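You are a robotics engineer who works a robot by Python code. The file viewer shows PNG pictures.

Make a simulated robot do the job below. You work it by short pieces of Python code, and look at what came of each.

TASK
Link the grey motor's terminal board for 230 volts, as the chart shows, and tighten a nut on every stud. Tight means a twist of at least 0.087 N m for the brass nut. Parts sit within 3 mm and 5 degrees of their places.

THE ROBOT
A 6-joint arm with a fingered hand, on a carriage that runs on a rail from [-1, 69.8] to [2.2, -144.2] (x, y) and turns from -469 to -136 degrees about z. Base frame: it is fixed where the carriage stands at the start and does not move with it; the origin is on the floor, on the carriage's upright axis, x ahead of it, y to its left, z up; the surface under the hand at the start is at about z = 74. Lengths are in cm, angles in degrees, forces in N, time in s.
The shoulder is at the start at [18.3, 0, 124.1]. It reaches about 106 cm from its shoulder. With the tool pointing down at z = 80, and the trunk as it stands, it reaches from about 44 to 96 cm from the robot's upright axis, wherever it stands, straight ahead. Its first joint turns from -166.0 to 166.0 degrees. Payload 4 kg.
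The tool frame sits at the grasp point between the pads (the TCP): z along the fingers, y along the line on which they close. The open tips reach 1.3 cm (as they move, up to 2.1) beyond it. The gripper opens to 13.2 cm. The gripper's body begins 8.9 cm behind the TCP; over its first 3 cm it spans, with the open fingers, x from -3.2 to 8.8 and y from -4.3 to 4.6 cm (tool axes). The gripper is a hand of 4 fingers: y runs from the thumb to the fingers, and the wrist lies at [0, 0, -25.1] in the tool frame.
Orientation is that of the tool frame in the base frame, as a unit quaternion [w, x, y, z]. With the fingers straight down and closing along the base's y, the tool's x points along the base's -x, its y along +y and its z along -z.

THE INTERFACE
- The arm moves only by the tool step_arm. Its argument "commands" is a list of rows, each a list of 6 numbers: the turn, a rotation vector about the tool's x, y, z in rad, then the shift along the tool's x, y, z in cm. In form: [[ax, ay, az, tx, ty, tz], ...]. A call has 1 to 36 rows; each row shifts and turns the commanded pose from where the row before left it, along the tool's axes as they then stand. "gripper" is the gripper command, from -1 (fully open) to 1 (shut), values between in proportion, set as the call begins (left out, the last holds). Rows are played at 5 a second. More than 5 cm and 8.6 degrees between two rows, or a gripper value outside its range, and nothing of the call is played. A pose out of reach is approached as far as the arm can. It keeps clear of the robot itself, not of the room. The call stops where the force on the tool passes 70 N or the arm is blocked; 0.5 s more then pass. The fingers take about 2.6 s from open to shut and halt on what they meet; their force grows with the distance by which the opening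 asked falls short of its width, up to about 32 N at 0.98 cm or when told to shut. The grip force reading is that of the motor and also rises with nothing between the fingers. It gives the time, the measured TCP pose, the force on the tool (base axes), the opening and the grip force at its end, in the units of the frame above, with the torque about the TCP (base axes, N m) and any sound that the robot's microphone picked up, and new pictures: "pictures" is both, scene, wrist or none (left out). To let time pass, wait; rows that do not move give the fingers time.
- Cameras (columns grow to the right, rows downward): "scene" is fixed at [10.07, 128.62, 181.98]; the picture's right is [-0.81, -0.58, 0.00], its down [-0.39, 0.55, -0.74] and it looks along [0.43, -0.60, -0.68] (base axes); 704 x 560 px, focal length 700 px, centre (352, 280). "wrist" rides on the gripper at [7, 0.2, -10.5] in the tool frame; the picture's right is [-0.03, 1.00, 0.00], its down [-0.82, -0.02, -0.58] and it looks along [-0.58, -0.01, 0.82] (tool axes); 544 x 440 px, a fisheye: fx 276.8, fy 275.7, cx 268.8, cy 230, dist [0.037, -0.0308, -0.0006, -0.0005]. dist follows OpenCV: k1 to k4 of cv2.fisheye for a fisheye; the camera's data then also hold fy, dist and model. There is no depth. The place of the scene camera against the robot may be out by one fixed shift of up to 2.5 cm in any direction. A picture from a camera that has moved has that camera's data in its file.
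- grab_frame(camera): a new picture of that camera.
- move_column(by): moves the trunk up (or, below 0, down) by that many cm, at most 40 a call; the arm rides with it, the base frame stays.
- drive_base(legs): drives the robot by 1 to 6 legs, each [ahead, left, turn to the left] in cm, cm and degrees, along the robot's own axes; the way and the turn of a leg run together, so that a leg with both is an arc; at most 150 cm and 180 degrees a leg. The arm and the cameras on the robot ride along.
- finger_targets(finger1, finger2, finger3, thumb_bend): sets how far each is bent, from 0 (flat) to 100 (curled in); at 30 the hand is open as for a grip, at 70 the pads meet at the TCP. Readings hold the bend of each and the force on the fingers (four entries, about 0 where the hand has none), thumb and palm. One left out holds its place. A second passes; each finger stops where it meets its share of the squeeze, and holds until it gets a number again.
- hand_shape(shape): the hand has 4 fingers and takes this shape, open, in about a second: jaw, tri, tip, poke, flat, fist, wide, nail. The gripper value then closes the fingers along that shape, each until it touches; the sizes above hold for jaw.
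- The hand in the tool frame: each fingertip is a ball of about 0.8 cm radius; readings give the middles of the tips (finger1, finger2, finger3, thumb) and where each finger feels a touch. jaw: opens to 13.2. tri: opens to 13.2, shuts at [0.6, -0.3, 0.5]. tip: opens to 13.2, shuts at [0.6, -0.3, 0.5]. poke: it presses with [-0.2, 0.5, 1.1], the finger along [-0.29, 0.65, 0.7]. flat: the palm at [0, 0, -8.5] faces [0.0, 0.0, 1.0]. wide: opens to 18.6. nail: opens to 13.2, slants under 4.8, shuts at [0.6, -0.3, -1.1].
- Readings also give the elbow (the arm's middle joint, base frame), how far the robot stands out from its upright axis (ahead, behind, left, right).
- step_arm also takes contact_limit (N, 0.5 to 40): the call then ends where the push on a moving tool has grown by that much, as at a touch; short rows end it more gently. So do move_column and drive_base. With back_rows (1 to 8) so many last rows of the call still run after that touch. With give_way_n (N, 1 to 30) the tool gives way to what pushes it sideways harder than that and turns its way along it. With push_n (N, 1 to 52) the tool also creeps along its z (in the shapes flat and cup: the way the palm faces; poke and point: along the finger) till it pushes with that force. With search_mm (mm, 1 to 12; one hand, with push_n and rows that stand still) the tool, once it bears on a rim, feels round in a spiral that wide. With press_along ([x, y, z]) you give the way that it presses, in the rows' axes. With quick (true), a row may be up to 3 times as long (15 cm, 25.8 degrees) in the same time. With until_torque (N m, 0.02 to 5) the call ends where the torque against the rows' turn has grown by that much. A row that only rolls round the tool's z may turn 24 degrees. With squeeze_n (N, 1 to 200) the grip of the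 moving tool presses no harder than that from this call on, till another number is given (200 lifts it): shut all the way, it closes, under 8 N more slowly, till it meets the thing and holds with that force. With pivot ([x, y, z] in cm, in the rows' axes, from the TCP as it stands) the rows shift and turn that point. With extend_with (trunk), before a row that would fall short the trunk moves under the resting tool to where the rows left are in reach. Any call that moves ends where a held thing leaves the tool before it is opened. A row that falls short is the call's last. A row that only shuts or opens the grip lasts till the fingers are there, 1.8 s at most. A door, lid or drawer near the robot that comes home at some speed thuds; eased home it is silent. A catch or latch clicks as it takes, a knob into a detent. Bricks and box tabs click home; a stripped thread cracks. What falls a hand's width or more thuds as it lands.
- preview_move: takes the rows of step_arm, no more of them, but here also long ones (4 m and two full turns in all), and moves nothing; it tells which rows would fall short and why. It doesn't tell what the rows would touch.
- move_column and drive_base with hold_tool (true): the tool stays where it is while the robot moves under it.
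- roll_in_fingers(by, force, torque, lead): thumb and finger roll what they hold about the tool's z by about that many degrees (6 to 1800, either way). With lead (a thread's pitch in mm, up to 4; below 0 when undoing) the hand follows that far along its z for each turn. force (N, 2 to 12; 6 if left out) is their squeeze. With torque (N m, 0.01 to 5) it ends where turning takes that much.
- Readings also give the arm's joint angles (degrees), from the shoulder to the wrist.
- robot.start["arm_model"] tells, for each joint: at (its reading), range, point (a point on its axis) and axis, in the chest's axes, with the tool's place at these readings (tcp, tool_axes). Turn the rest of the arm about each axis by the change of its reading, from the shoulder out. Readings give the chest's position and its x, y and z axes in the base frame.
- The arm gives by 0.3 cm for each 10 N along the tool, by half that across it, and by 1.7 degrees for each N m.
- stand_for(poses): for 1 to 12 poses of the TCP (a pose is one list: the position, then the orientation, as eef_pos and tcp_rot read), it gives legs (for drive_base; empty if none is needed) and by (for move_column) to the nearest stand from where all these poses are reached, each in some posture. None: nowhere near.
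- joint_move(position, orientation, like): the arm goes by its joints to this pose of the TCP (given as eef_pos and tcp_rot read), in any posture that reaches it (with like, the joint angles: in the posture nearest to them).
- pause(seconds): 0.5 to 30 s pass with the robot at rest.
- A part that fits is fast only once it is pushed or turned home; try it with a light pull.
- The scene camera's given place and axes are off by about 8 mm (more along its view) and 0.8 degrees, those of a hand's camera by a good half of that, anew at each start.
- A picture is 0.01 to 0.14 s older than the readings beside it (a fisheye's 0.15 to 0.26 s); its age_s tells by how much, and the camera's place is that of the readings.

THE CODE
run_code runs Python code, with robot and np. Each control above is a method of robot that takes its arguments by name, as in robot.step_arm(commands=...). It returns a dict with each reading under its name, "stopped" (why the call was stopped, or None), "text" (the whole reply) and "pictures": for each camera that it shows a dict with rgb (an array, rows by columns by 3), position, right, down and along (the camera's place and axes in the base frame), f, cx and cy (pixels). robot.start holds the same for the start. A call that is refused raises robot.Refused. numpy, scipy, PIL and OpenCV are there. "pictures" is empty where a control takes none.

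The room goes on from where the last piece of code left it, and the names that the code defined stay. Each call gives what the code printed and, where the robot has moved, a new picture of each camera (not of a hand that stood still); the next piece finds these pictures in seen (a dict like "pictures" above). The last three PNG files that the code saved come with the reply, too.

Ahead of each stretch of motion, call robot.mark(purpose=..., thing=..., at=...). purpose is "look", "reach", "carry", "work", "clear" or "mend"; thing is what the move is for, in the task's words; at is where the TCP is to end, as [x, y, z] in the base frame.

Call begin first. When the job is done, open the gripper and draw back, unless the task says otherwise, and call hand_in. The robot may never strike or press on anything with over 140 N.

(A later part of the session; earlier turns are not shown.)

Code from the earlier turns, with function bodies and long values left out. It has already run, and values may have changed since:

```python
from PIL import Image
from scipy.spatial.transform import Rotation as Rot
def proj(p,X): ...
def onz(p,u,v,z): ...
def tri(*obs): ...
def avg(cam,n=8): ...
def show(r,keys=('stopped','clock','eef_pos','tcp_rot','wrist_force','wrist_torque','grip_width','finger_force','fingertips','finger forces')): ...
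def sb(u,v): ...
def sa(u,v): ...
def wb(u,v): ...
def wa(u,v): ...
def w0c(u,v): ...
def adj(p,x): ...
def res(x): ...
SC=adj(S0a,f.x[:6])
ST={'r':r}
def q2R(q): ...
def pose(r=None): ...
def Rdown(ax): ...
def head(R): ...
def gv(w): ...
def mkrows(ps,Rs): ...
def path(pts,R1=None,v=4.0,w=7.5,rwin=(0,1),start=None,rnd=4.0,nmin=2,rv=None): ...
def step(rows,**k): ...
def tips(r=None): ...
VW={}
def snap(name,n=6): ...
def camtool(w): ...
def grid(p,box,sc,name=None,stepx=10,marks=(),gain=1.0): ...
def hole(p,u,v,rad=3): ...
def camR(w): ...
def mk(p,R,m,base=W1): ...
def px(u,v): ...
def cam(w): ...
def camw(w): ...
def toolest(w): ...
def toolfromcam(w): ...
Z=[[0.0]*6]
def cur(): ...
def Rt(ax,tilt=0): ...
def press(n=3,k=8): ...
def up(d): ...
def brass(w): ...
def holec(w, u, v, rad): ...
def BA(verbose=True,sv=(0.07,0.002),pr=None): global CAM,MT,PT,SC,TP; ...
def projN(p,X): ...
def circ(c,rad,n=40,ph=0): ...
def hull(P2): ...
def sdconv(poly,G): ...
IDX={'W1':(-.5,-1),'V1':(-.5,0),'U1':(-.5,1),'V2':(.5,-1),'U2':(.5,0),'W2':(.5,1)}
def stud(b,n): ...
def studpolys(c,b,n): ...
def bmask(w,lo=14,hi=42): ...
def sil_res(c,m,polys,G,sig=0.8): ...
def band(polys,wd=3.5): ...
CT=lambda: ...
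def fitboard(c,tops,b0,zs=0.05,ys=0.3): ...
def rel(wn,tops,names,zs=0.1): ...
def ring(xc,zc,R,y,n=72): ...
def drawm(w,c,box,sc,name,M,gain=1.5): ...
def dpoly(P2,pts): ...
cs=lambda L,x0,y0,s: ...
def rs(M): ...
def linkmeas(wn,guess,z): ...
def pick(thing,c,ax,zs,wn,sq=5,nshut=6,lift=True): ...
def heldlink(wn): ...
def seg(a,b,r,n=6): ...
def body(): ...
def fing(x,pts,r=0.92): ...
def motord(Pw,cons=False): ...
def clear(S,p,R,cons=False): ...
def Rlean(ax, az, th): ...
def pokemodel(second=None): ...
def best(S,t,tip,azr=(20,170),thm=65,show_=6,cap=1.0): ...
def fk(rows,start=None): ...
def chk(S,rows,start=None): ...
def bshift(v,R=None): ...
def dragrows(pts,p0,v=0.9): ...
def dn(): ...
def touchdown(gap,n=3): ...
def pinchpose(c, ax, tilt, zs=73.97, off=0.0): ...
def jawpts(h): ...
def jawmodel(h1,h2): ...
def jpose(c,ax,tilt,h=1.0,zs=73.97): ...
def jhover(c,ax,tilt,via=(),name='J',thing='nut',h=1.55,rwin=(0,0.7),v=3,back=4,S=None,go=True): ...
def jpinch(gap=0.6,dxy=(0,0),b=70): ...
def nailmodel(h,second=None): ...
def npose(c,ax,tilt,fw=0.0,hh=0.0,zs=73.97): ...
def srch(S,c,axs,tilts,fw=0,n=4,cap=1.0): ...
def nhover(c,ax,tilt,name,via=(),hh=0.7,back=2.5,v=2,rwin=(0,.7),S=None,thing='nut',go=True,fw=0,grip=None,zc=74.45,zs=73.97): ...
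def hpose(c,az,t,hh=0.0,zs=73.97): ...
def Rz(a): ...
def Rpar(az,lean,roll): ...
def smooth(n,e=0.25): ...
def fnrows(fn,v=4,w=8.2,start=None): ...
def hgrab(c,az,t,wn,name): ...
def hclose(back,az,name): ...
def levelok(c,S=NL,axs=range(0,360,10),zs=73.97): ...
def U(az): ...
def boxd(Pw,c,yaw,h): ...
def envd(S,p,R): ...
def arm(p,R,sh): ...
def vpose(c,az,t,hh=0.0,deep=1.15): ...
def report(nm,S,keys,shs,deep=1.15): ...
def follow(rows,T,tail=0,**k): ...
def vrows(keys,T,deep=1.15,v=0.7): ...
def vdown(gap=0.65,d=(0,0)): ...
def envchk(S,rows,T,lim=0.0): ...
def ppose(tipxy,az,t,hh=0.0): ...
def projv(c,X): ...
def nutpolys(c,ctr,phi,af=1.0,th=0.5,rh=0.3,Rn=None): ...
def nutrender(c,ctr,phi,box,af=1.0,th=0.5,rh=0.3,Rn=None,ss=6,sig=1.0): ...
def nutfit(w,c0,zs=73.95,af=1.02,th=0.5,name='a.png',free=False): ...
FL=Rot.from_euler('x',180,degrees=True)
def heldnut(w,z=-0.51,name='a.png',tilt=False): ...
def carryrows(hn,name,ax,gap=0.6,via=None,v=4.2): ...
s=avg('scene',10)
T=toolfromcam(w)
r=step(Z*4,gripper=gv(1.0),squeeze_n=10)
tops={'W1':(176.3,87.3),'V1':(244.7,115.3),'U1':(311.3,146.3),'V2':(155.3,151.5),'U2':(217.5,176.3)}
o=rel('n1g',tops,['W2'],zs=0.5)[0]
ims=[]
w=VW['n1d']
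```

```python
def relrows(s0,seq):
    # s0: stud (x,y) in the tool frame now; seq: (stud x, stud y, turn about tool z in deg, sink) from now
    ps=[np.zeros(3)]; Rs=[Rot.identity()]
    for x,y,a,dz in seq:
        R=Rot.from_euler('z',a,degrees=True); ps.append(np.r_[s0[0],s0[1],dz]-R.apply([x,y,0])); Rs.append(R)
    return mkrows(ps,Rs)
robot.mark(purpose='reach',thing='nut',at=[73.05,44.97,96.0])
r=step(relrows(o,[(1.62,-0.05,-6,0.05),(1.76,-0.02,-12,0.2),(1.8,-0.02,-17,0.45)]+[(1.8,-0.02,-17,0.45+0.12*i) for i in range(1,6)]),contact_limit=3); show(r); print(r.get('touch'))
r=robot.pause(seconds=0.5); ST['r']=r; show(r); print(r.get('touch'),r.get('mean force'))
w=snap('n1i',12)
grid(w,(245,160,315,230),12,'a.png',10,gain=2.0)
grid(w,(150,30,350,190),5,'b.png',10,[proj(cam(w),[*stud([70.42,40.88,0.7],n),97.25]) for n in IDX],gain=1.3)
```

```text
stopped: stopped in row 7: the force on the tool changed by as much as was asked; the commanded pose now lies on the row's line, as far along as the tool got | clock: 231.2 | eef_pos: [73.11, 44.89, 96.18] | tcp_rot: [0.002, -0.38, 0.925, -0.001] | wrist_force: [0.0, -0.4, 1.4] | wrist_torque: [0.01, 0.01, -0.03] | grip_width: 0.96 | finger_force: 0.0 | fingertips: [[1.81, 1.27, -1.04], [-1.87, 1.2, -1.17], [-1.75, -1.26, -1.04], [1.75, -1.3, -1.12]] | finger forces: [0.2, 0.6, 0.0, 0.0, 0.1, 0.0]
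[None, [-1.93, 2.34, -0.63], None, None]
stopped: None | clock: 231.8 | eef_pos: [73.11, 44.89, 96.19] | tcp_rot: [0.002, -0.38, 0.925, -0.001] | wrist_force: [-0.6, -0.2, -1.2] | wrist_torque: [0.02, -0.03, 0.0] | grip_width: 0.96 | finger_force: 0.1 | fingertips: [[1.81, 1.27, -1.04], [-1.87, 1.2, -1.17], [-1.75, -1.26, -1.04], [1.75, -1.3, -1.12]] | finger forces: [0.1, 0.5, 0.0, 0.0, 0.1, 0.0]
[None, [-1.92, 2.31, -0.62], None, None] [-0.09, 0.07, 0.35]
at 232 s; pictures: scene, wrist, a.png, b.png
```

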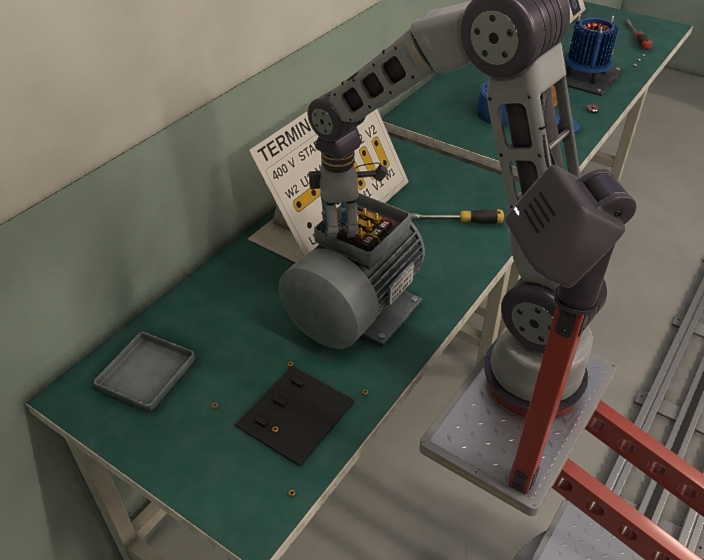

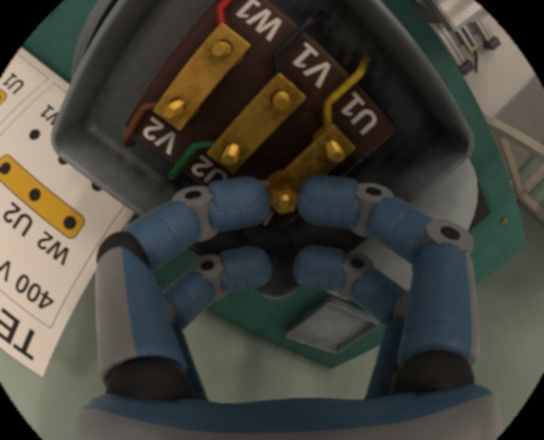

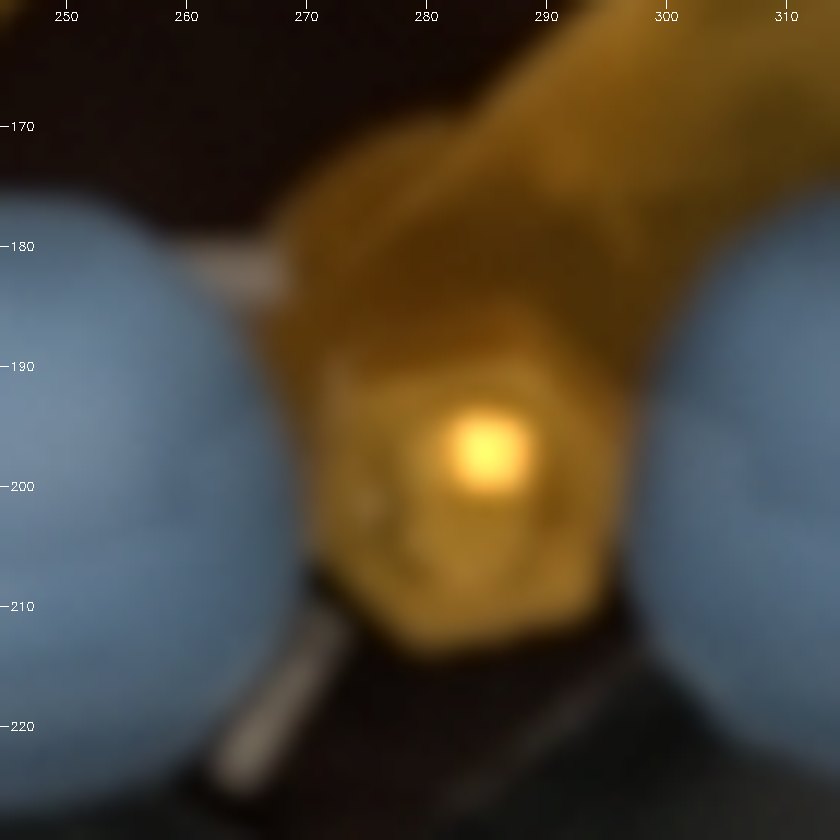

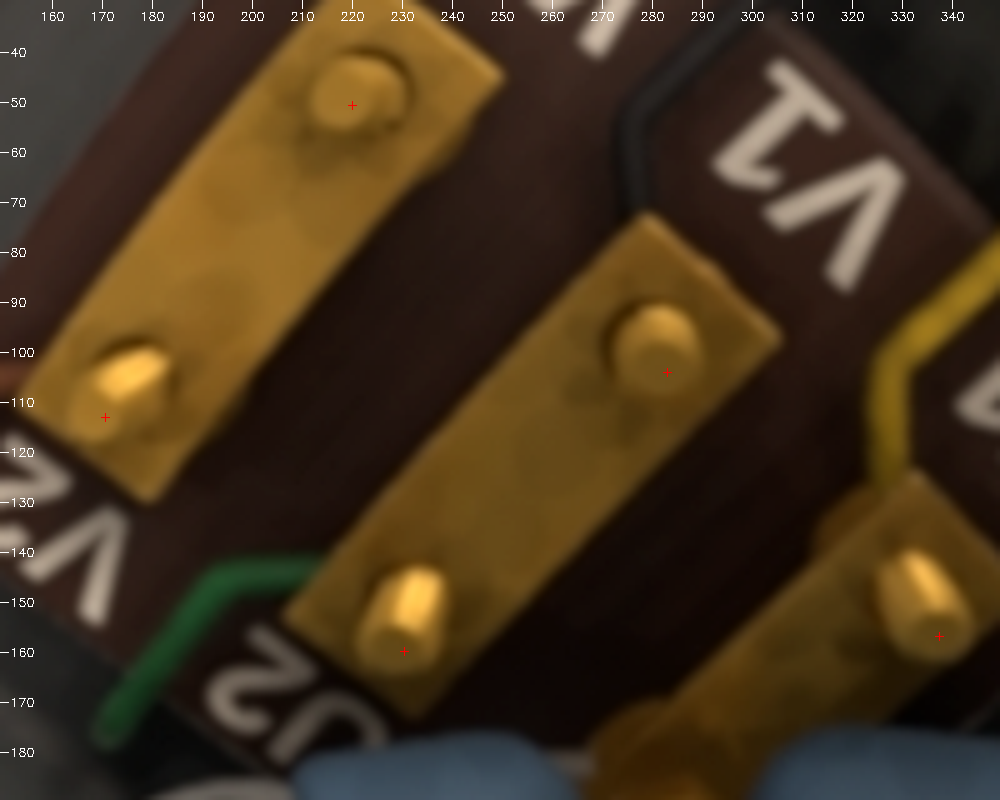

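```python
tops={'W1':(220,49.3),'V1':(281.3,103.3),'U1':(336.3,156.3),'V2':(168.8,112),'U2':(229,159.3),'W2':(283.5,204.3)}
o=rel('n1i',tops,['W2'],zs=0.5)[0]
w=VW['n1i']; c_=cam(w); x,e=fitboard(c_,tops,[70.52,40.88,0.8,97.3],zs=0.5,ys=0.15)
def circ(c_,xy,z,r): 
    b=np.linspace(0,2*np.pi,24,endpoint=False); return projv(c_,np.c_[xy[0]+r*np.cos(b),xy[1]+r*np.sin(b),z+0*b])
ims=[]
for n in('V2','U2','U1'):
    u=proj(c_,[*stud(x,n),x[3]-0.5]).astype(int); row=[]
    for dz in(0.8,1.0,1.2):
        row.append(grid(w,(u[0]-20,u[1]-20,u[0]+20,u[1]+20),8,None,10,[circ(c_,stud(x,n),x[3]-dz,0.33)],1.5))
    ims.append(np.hstack(row))
Image.fromarray(np.vstack(ims)).save('a.png')
ims=[]
for dz in(0.0,0.1,0.2):
    ims.append(grid(w,(262,176,304,220),9,None,10,nutpolys(c_,np.r_[stud(x,'W2'),x[3]-dz-0.25],208+30,1.02,0.5)[:2],2.2))
Image.fromarray(np.hstack(ims)).save('b.png')
```

```text
n1i [70.423 40.833  0.523 97.286] [-3.1  0.6  1.7  0.2  0.6  0.7  0.7  0.4  0.1 -0.3  0.3 -1.6 -1.8 -0. ] 
 [[ 1.798  0.04  -1.12 ]]
at 232 s; pictures: a.png, b.png
```

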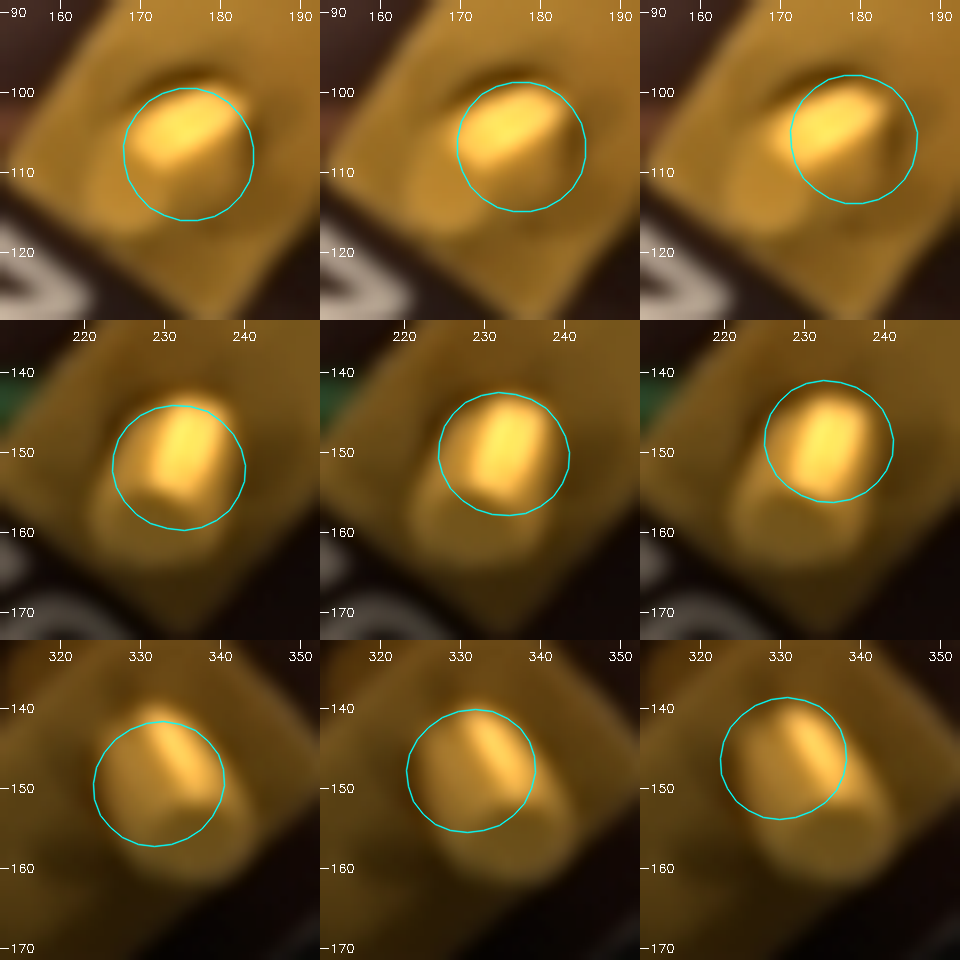

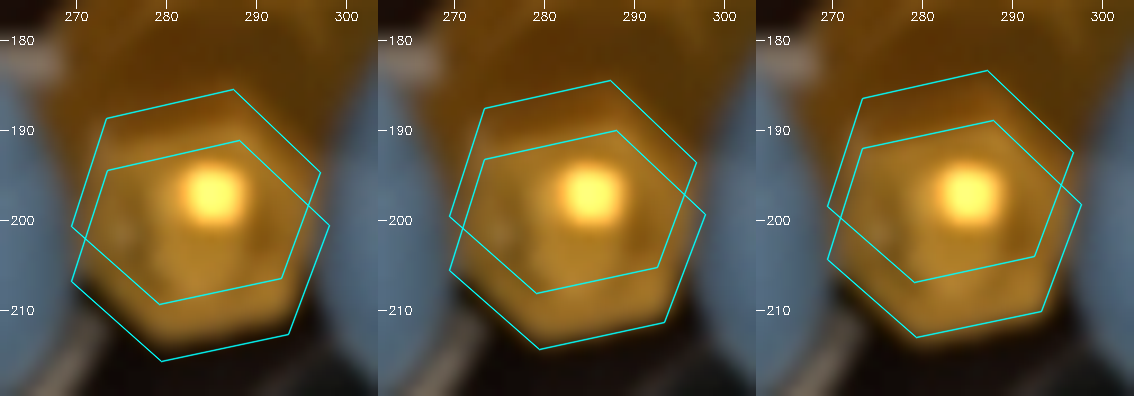

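```python
BM=np.array([1.8,0,-1.1])
def gpose(g):  # g=(sx,sy,ball height over the stud tip,heading,tilt); pose about the stud tip
    R=Rt(g[3],g[4]); L=Rdown(g[3]); return -L.apply([g[0],g[1],0])+[0,0,g[2]]-R.apply(BM),R
def grows(seq):
    P=[gpose(ST['g'])]+[gpose(g) for g in seq]; return mkrows([p for p,_ in P],[R for _,R in P])
def gmove(seq,tail=0,**k):
    r=step(grows(seq)+Z*tail,**k); ST['g']=np.array(seq[-1],float)
    print(r['stopped'],r['clock'],r['eef_pos'],'F',r.get('mean force') or r['wrist_force'],r['finger forces'],r.get('touch')); return r
def arc(side,th,h,rho,hz,hd,tl):
    t=np.radians(th); return (rho*np.sin(t),side*(h-rho*np.cos(t)),hz,hd,tl)
ST['g']=np.array([0.0,0.04,-0.02,225,0])
robot.mark(purpose='work',thing='nut',at=pose()[0].tolist())
h=1.47;rho=1.1
seq=[(-0.15,0.05,0.0,225,4),(-0.4,0.15,0.02,225,9),(-0.55,0.3,0.02,225,12)]+[arc(1,t,h,rho,0.02,225,12) for t in(-32,-16,0)]
r=gmove(seq,tail=2,gripper=gv(1.35)); print(r['fingertips'])
w=snap('n1j',8); grid(w,(245,160,315,230),12,'a.png',10,gain=2.0)
```

```text
None 233.6 [73.56, 44.84, 96.76] F [-1.13, 0.68, 0.35] [1.2, 0.0, 0.0, 0.1, 0.1, 0.0] [[1.95, 0.94, -0.95], None, None, None]
[[1.82, 1.56, -1.06], [-1.89, 1.51, -1.05], [-1.8, -1.49, -1.04], [1.75, -1.51, -1.12]]
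at 234 s; pictures: scene, wrist, a.png
```

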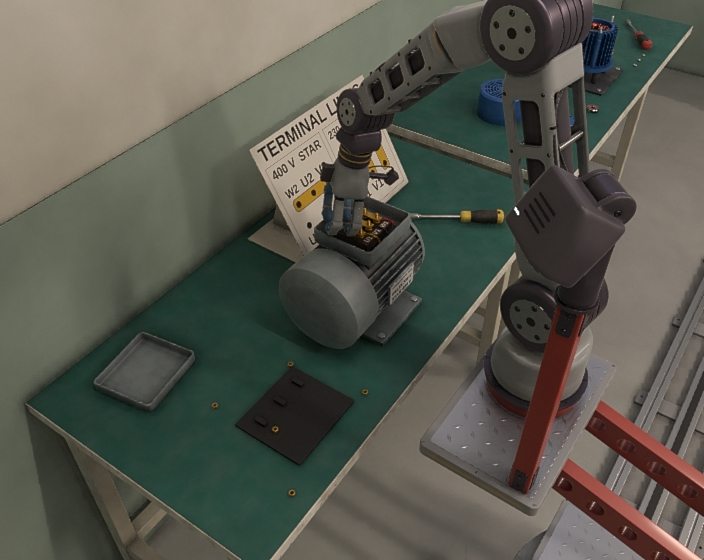

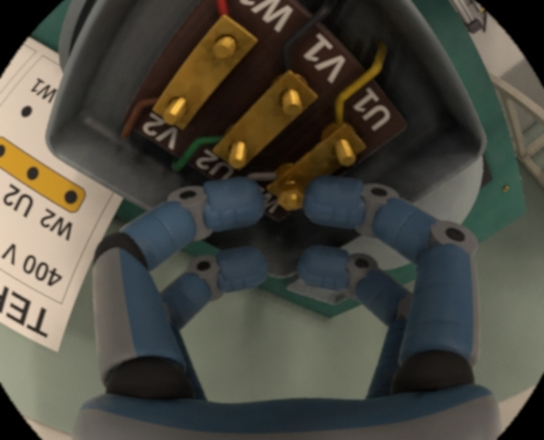

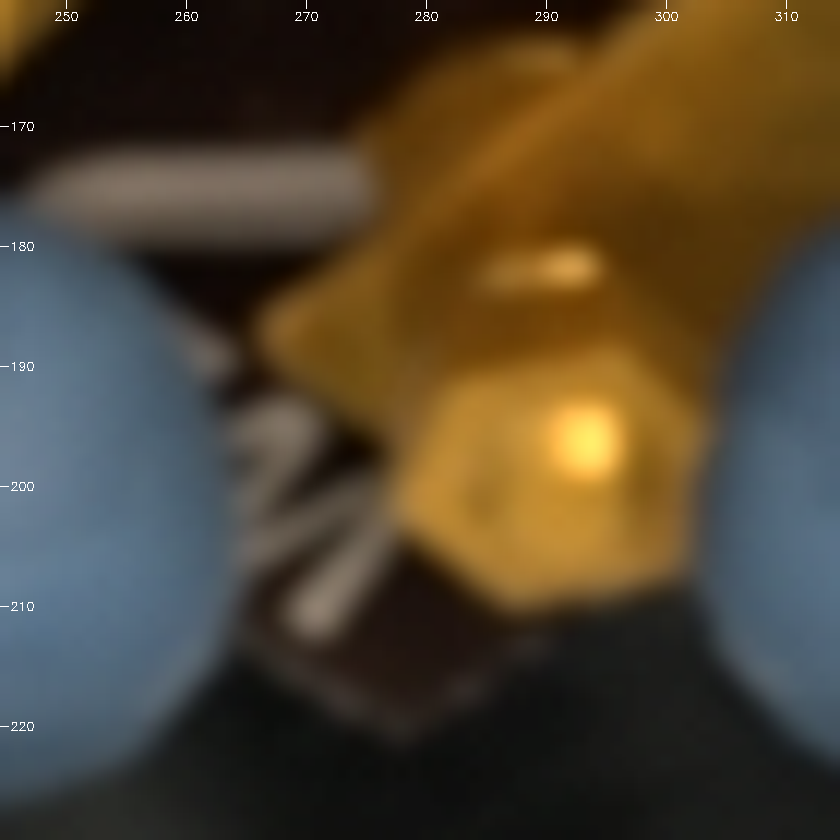

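```python
h=1.53;rho=1.08
r=gmove([arc(1,t,h,rho,0.02,225,12) for t in(3,15)],tail=2)
w=snap('n1k',8); a=grid(w,(255,160,315,225),9,None,10,gain=2.0); b=grid(VW['n1j'],(255,160,315,225),9,None,10,gain=2.0)
Image.fromarray(np.hstack([b,a])).save('a.png')
```

```text
None 234.5 [73.77, 45.08, 96.74] F [-2.28, 1.18, 0.23] [2.3, 0.0, 0.0, 0.0, 0.0, 0.0] [[2.0, 0.81, -0.92], None, None, None]
at 235 s; pictures: scene, wrist, a.png
```

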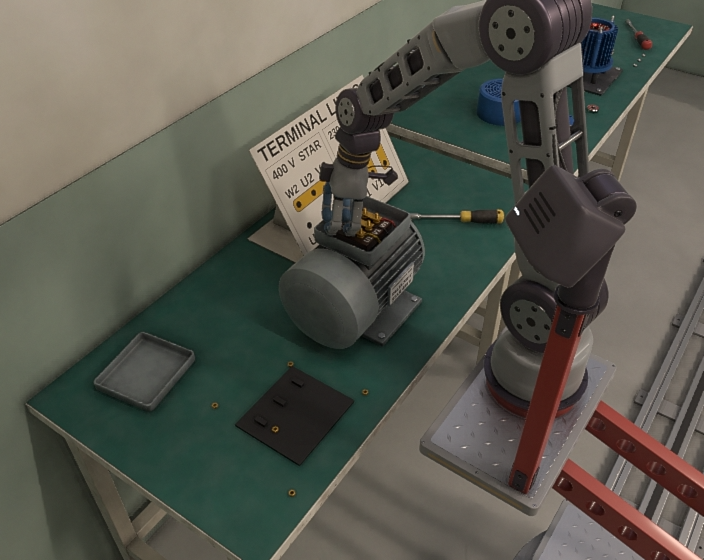

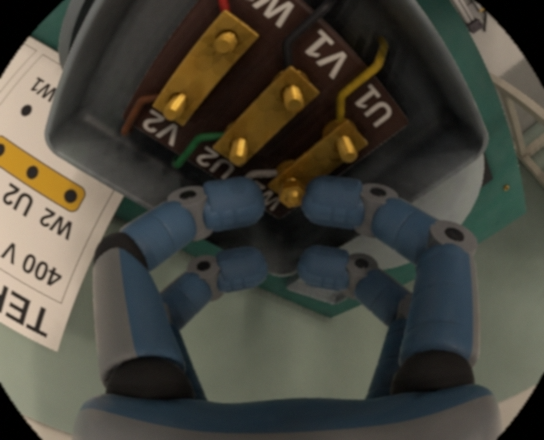

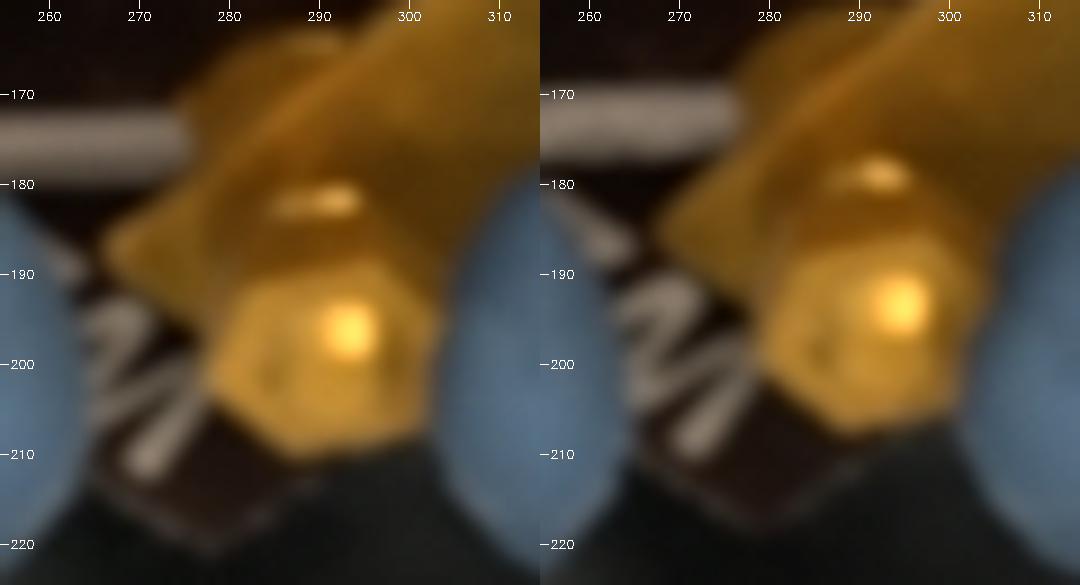

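```python
r=gmove([(0.27,0.66,0.02,225,12),(0.42,0.76,0.02,225,12),(0.56,0.86,0.02,225,12)],tail=2); print(r['fingertips'])
w=snap('n1l',8); a=grid(w,(262,155,322,220),9,None,10,gain=2.0); b=grid(VW['n1k'],(255,160,315,225),9,None,10,gain=2.0)
Image.fromarray(np.hstack([b,a])).save('a.png')
```

```text
None 235.6 [74.23, 45.02, 96.76] F [-1.95, 3.59, 0.34] [4.1, 0.1, 0.1, 0.0, 0.0, 0.0] [[2.17, 1.1, -0.97], None, None, None]
[[1.75, 1.64, -0.93], [-1.89, 1.51, -1.05], [-1.8, -1.49, -1.04], [1.75, -1.51, -1.12]]
at 236 s; pictures: scene, wrist, a.png
```

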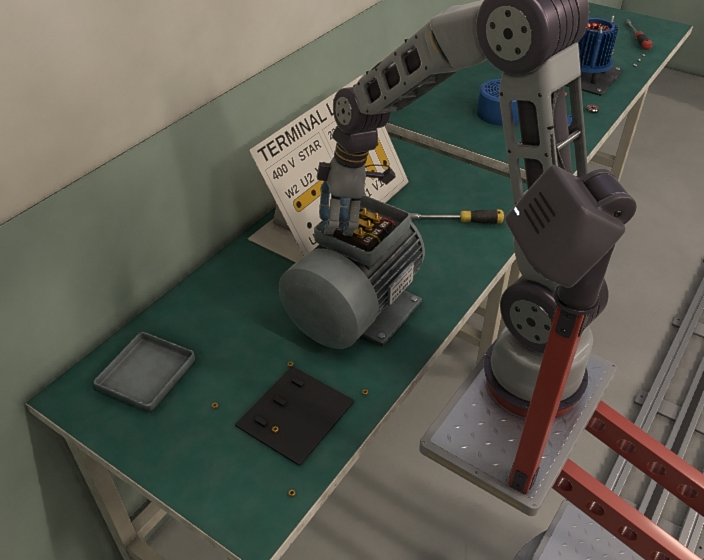

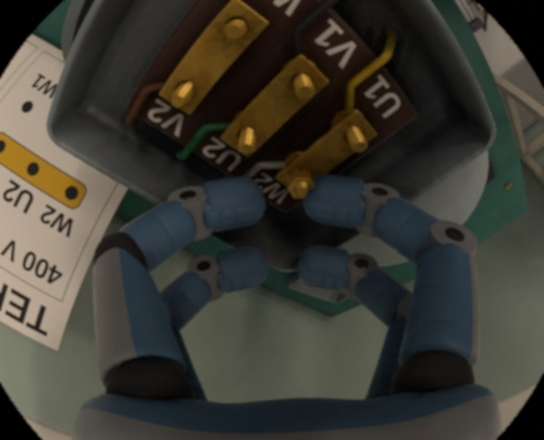

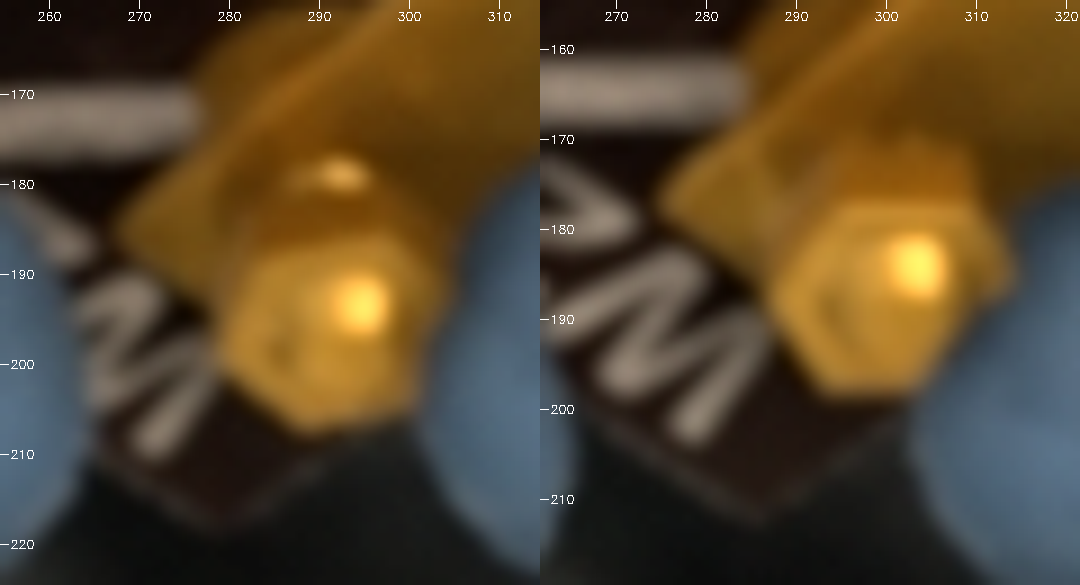

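```python
r=gmove([(0.55,0.1,0.02,225,12),(0.55,-0.72,0.02,225,12),(0.25,-0.66,0.02,225,12),(-0.05,-0.64,0.02,225,12)],tail=2,gripper=gv(0.95)); print(r['fingertips'])
w=snap('n1m',8); a=grid(w,(250,160,310,225),9,None,10,gain=2.0); b=grid(VW['n1l'],(262,155,322,220),9,None,10,gain=2.0)
Image.fromarray(np.hstack([b,a])).save('a.png')
```

```text
None 237.3 [72.93, 45.4, 96.89] F [4.66, -2.35, 2.08] [0.0, 0.0, 0.1, 0.1, 6.2, 0.1] [None, None, None, [1.91, -0.84, -0.88]]
[[1.76, 1.3, -0.95], [-1.7, 1.27, -1.07], [-1.74, -1.27, -1.11], [1.78, -1.55, -0.95]]
at 237 s; pictures: scene, wrist, a.png
```

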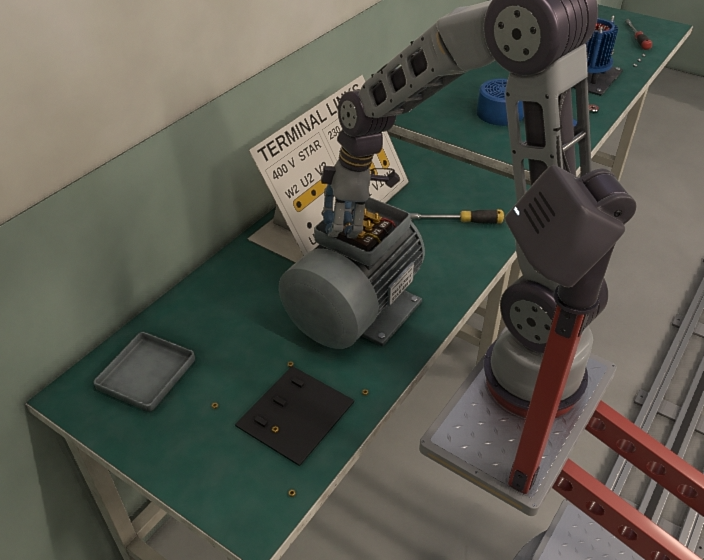

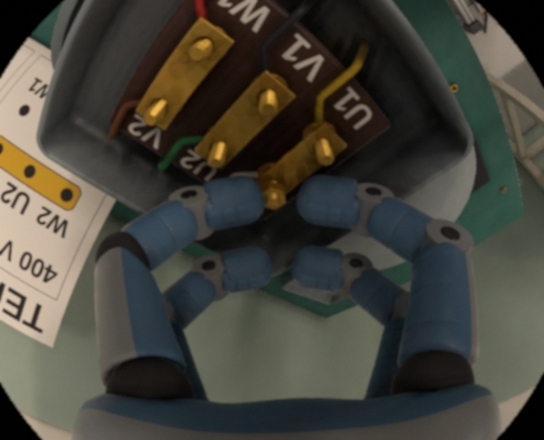

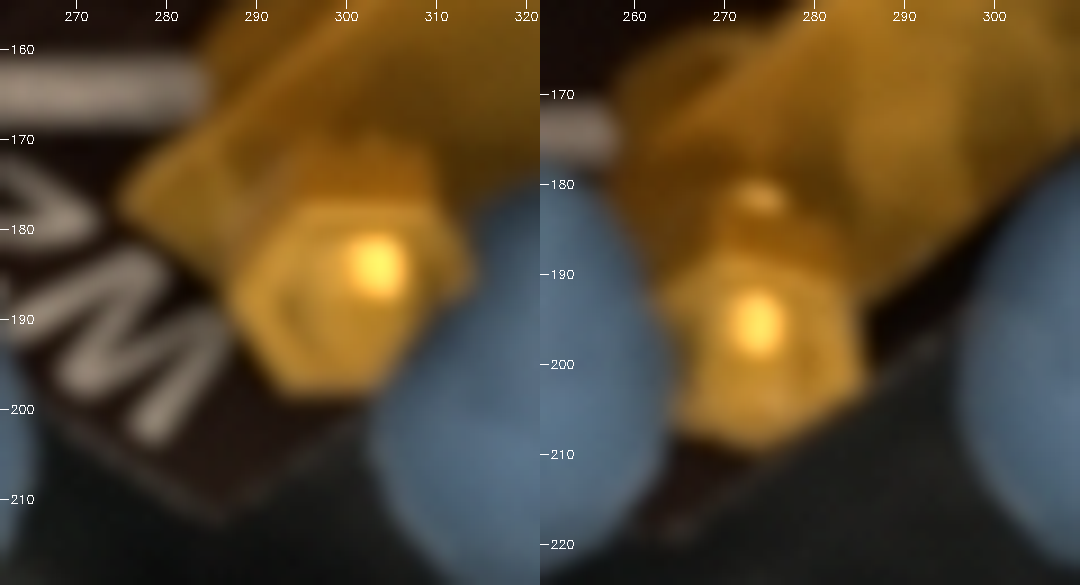

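```python
def loop(hz,hd,tl,ax=0.58,ay=0.72,y0=0.0,x0=0.0):
    return [(x0+x,y0+y,hz,hd,tl) for x,y in[(-ax,0),(-ax*.95,ay),(0,ay*.93),(ax*.95,ay),(ax,0),(ax*.95,-ay),(0,-ay*.93),(-ax*.95,-ay)]]
seq=[(-0.55,-0.72,-0.02,225,12)]
for i in range(4): seq+=loop(-0.04,225,12,y0=0.03)
seq+=[(-0.15,0.0,-0.04,225,12)]
r=gmove(seq,tail=2); print(r['fingertips'])
w=snap('n1n',8); a=grid(w,(250,160,310,225),9,None,10,gain=2.0); b=grid(VW['n1j'],(258,160,318,225),9,None,10,gain=2.0)
Image.fromarray(np.hstack([b,a])).save('a.png')
```

```text
None 245.0 [73.47, 45.23, 96.59] F [7.42, 7.3, -2.66] [4.7, 0.1, 0.0, 0.1, 19.2, 0.0] [[2.21, 1.01, -0.41], None, None, [2.22, -0.9, -0.43]]
[[1.78, 1.36, -1.0], [-1.7, 1.27, -1.07], [-1.74, -1.27, -1.11], [1.83, -1.27, -1.15]]
at 245 s; pictures: scene, wrist, a.png
```

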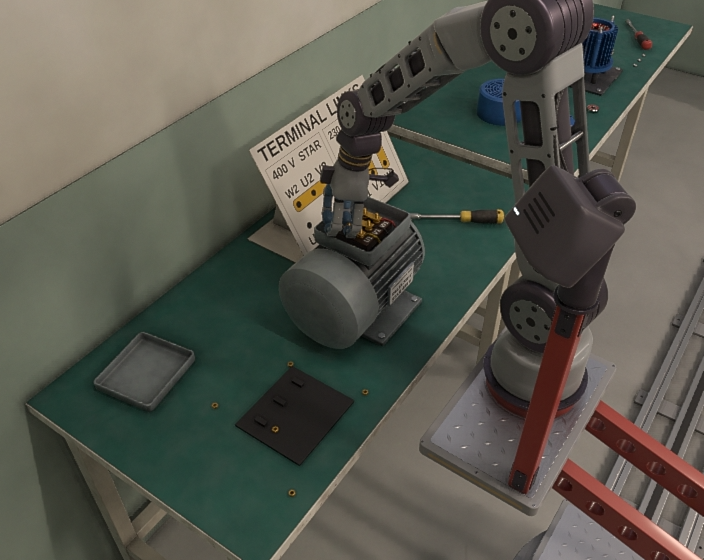

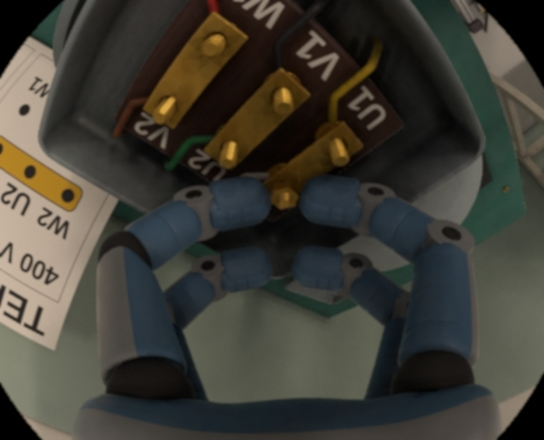

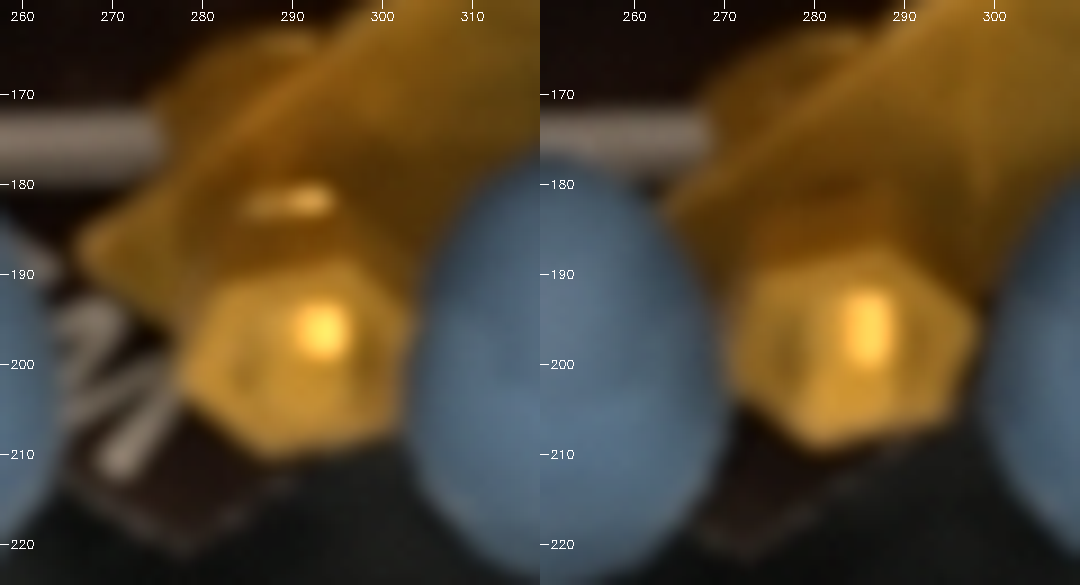

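```python
a=grid(VW['n1n'],(215,135,345,235),8,'a.png',10,gain=2.0); b=grid(VW['n1j'],(221,135,351,235),8,'b.png',10,gain=2.0)
s=avg('scene',10); grid(s,(325,200,385,250),16,'c.png',10,gain=1.5)
print(ST['r']['text'])
```

```text
clock: 245.0
eef_pos: [73.47, 45.23, 96.59]
tcp_rot: [0.101, -0.379, 0.919, 0.038]
wrist_force: [7.9, 7.4, -2.3]
mean force: [7.42, 7.3, -2.66]
wrist_torque: [0.05, -0.01, 0.02]
grip_width: 0.94
finger_force: 0.2
shape: nail
bend: [71.0, 73.0, 72.0, 58.0]
finger forces: [4.7, 0.1, 0.0, 0.1, 19.2, 0.0]
fingertips: [[1.78, 1.36, -1.0], [-1.7, 1.27, -1.07], [-1.74, -1.27, -1.11], [1.83, -1.27, -1.15]]
touch: [[2.21, 1.01, -0.41], -, -, [2.22, -0.9, -0.43]]
joint angles: [9.3, 10.5, 0.0, 125.0, 15.9, 38.0, -156.1]
elbow: [40.66, 46.35, 145.04]
joints allow a turn about the tool's z of: [330.0, -10.0]
trunk travel left (down, up): [-35.7, 27.1]
robot x, y, heading: [-0.55, 48.22, -0.0]
stands out: [80.1, 30.0, 44.8, 215.5]
chest position: [29.16, 48.13, 104.22]
chest axes: [[1.0, 0.0001, -0.0003], [-0.0001, 1.0, -0.0002], [0.0003, 0.0002, 1.0]]
at 245 s; pictures: a.png, b.png, c.png
```

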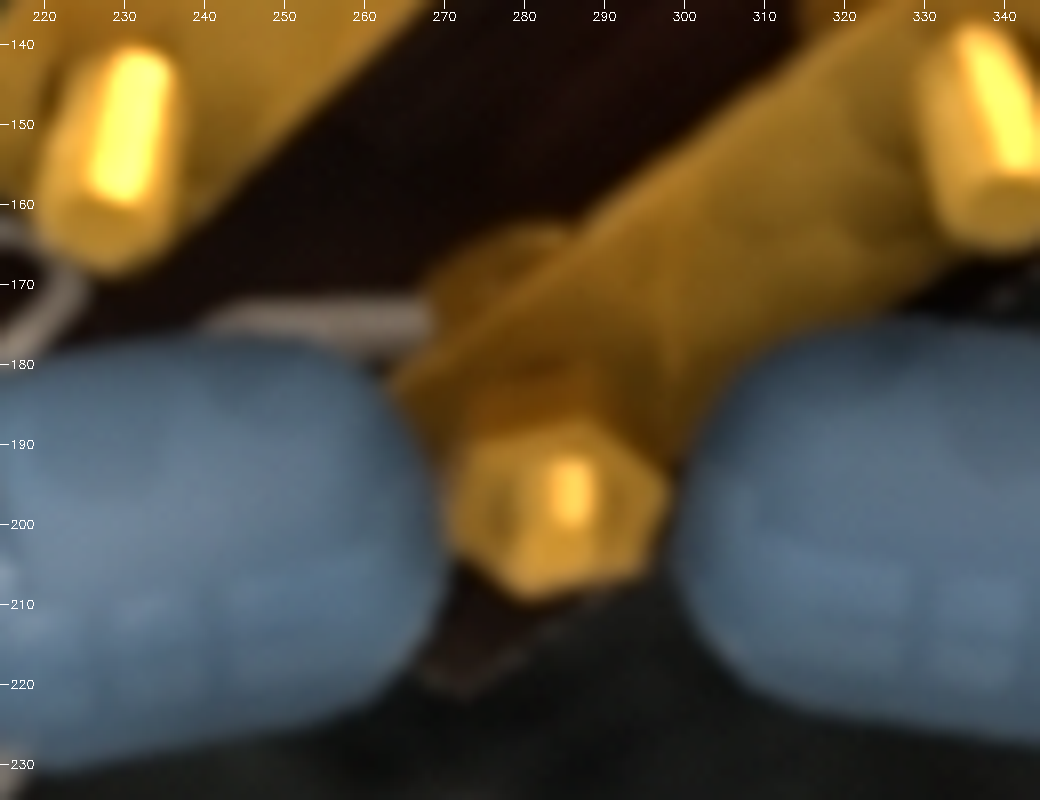

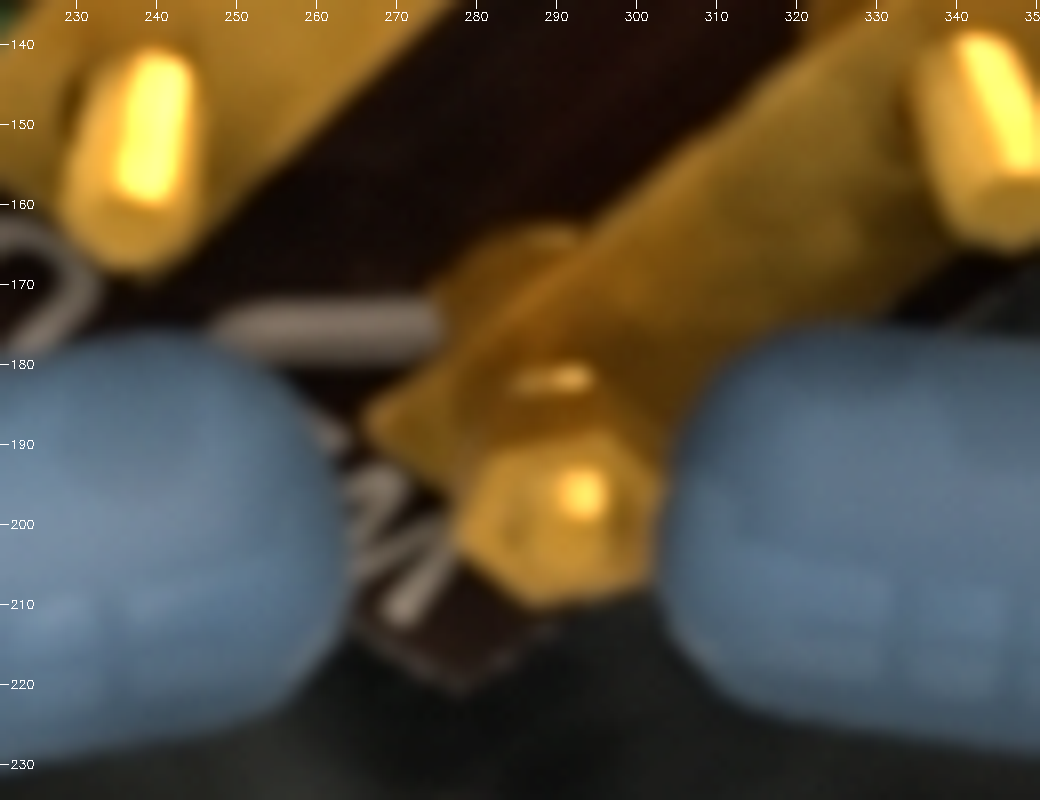

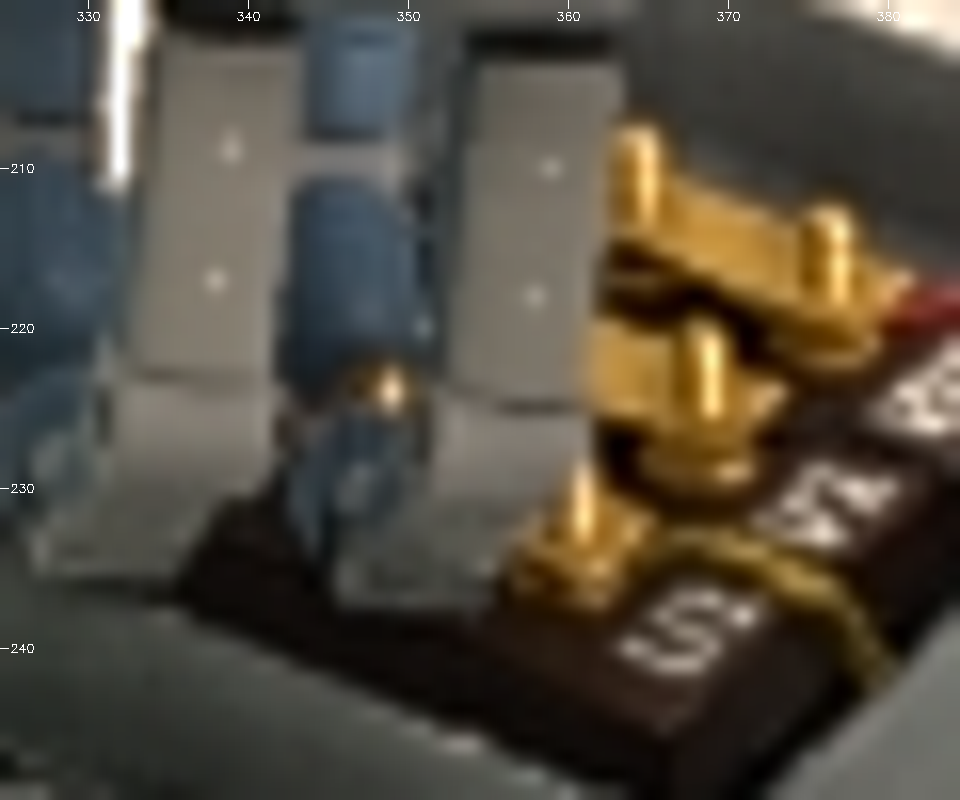

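```python
robot.mark(purpose='mend',thing='nut',at=(pose()[0]+[0.3,0.3,0]).tolist())
r=gmove([(0.2,0.05,-0.04,225,12),(0.45,0.08,0.04,225,10),(0.5,0.05,0.14,225,7)],tail=2); print(r['fingertips'])
w=snap('n1o',8); grid(w,(150,20,360,235),5,'a.png',10,[proj(cam(w),[*stud([70.42,40.88,0.7],n),97.27]) for n in IDX],gain=1.5)
```

```text
None 246.4 [73.65, 45.44, 96.45] F [-0.71, -0.47, -7.12] [3.6, 0.1, 0.0, 0.1, 4.5, 0.0] [[2.16, 0.62, -0.36], None, None, [2.25, -0.68, -0.26]]
[[1.8, 1.22, -1.14], [-1.7, 1.27, -1.07], [-1.74, -1.27, -1.11], [1.75, -1.2, -1.1]]
at 246 s; pictures: scene, wrist, a.png
```

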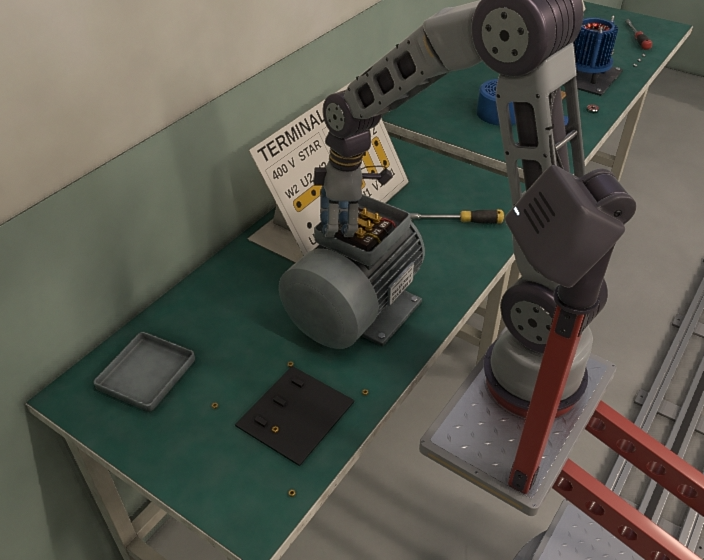

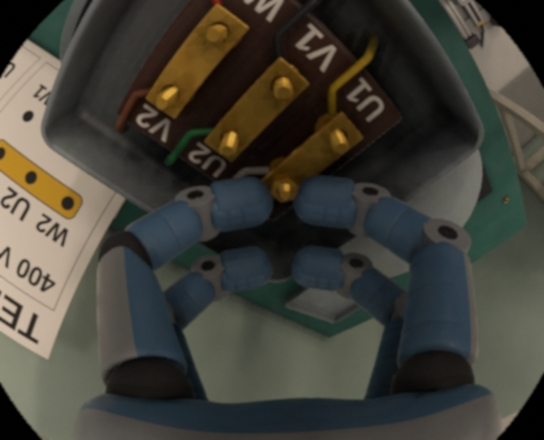

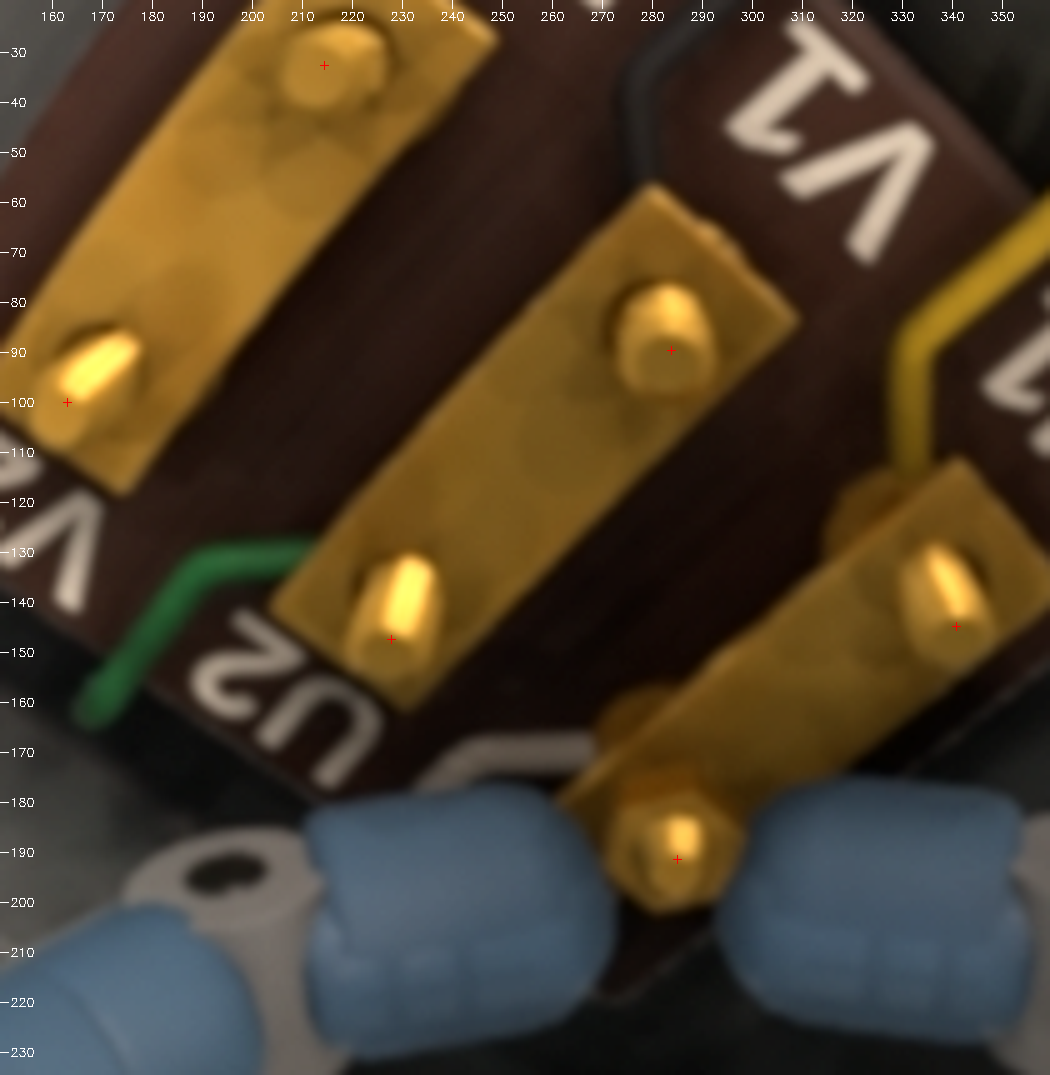

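```python
r=gmove([(0.5,0.05,0.04,225,7),(0.5,0.05,0.04,225,7),(0.5,0.05,0.04,225,7),(0.4,0.03,0.2,225,7)],tail=2,gripper=gv(2.1)); print(r['fingertips'])
w=snap('n1p',8); grid(w,(150,20,360,235),5,'a.png',10,[proj(cam(w),[*stud([70.42,40.88,0.7],n),97.27]) for n in IDX],gain=1.5)
```

```text
None 247.7 [73.51, 45.39, 96.68] F [0.14, 0.13, 0.17] [0.0, 0.0, 0.1, 0.0, 0.1, 0.0] None
[[1.81, 1.8, -1.09], [-1.77, 1.77, -1.12], [-1.75, -1.88, -1.08], [1.81, -1.93, -1.1]]
at 248 s; pictures: scene, wrist, a.png
```

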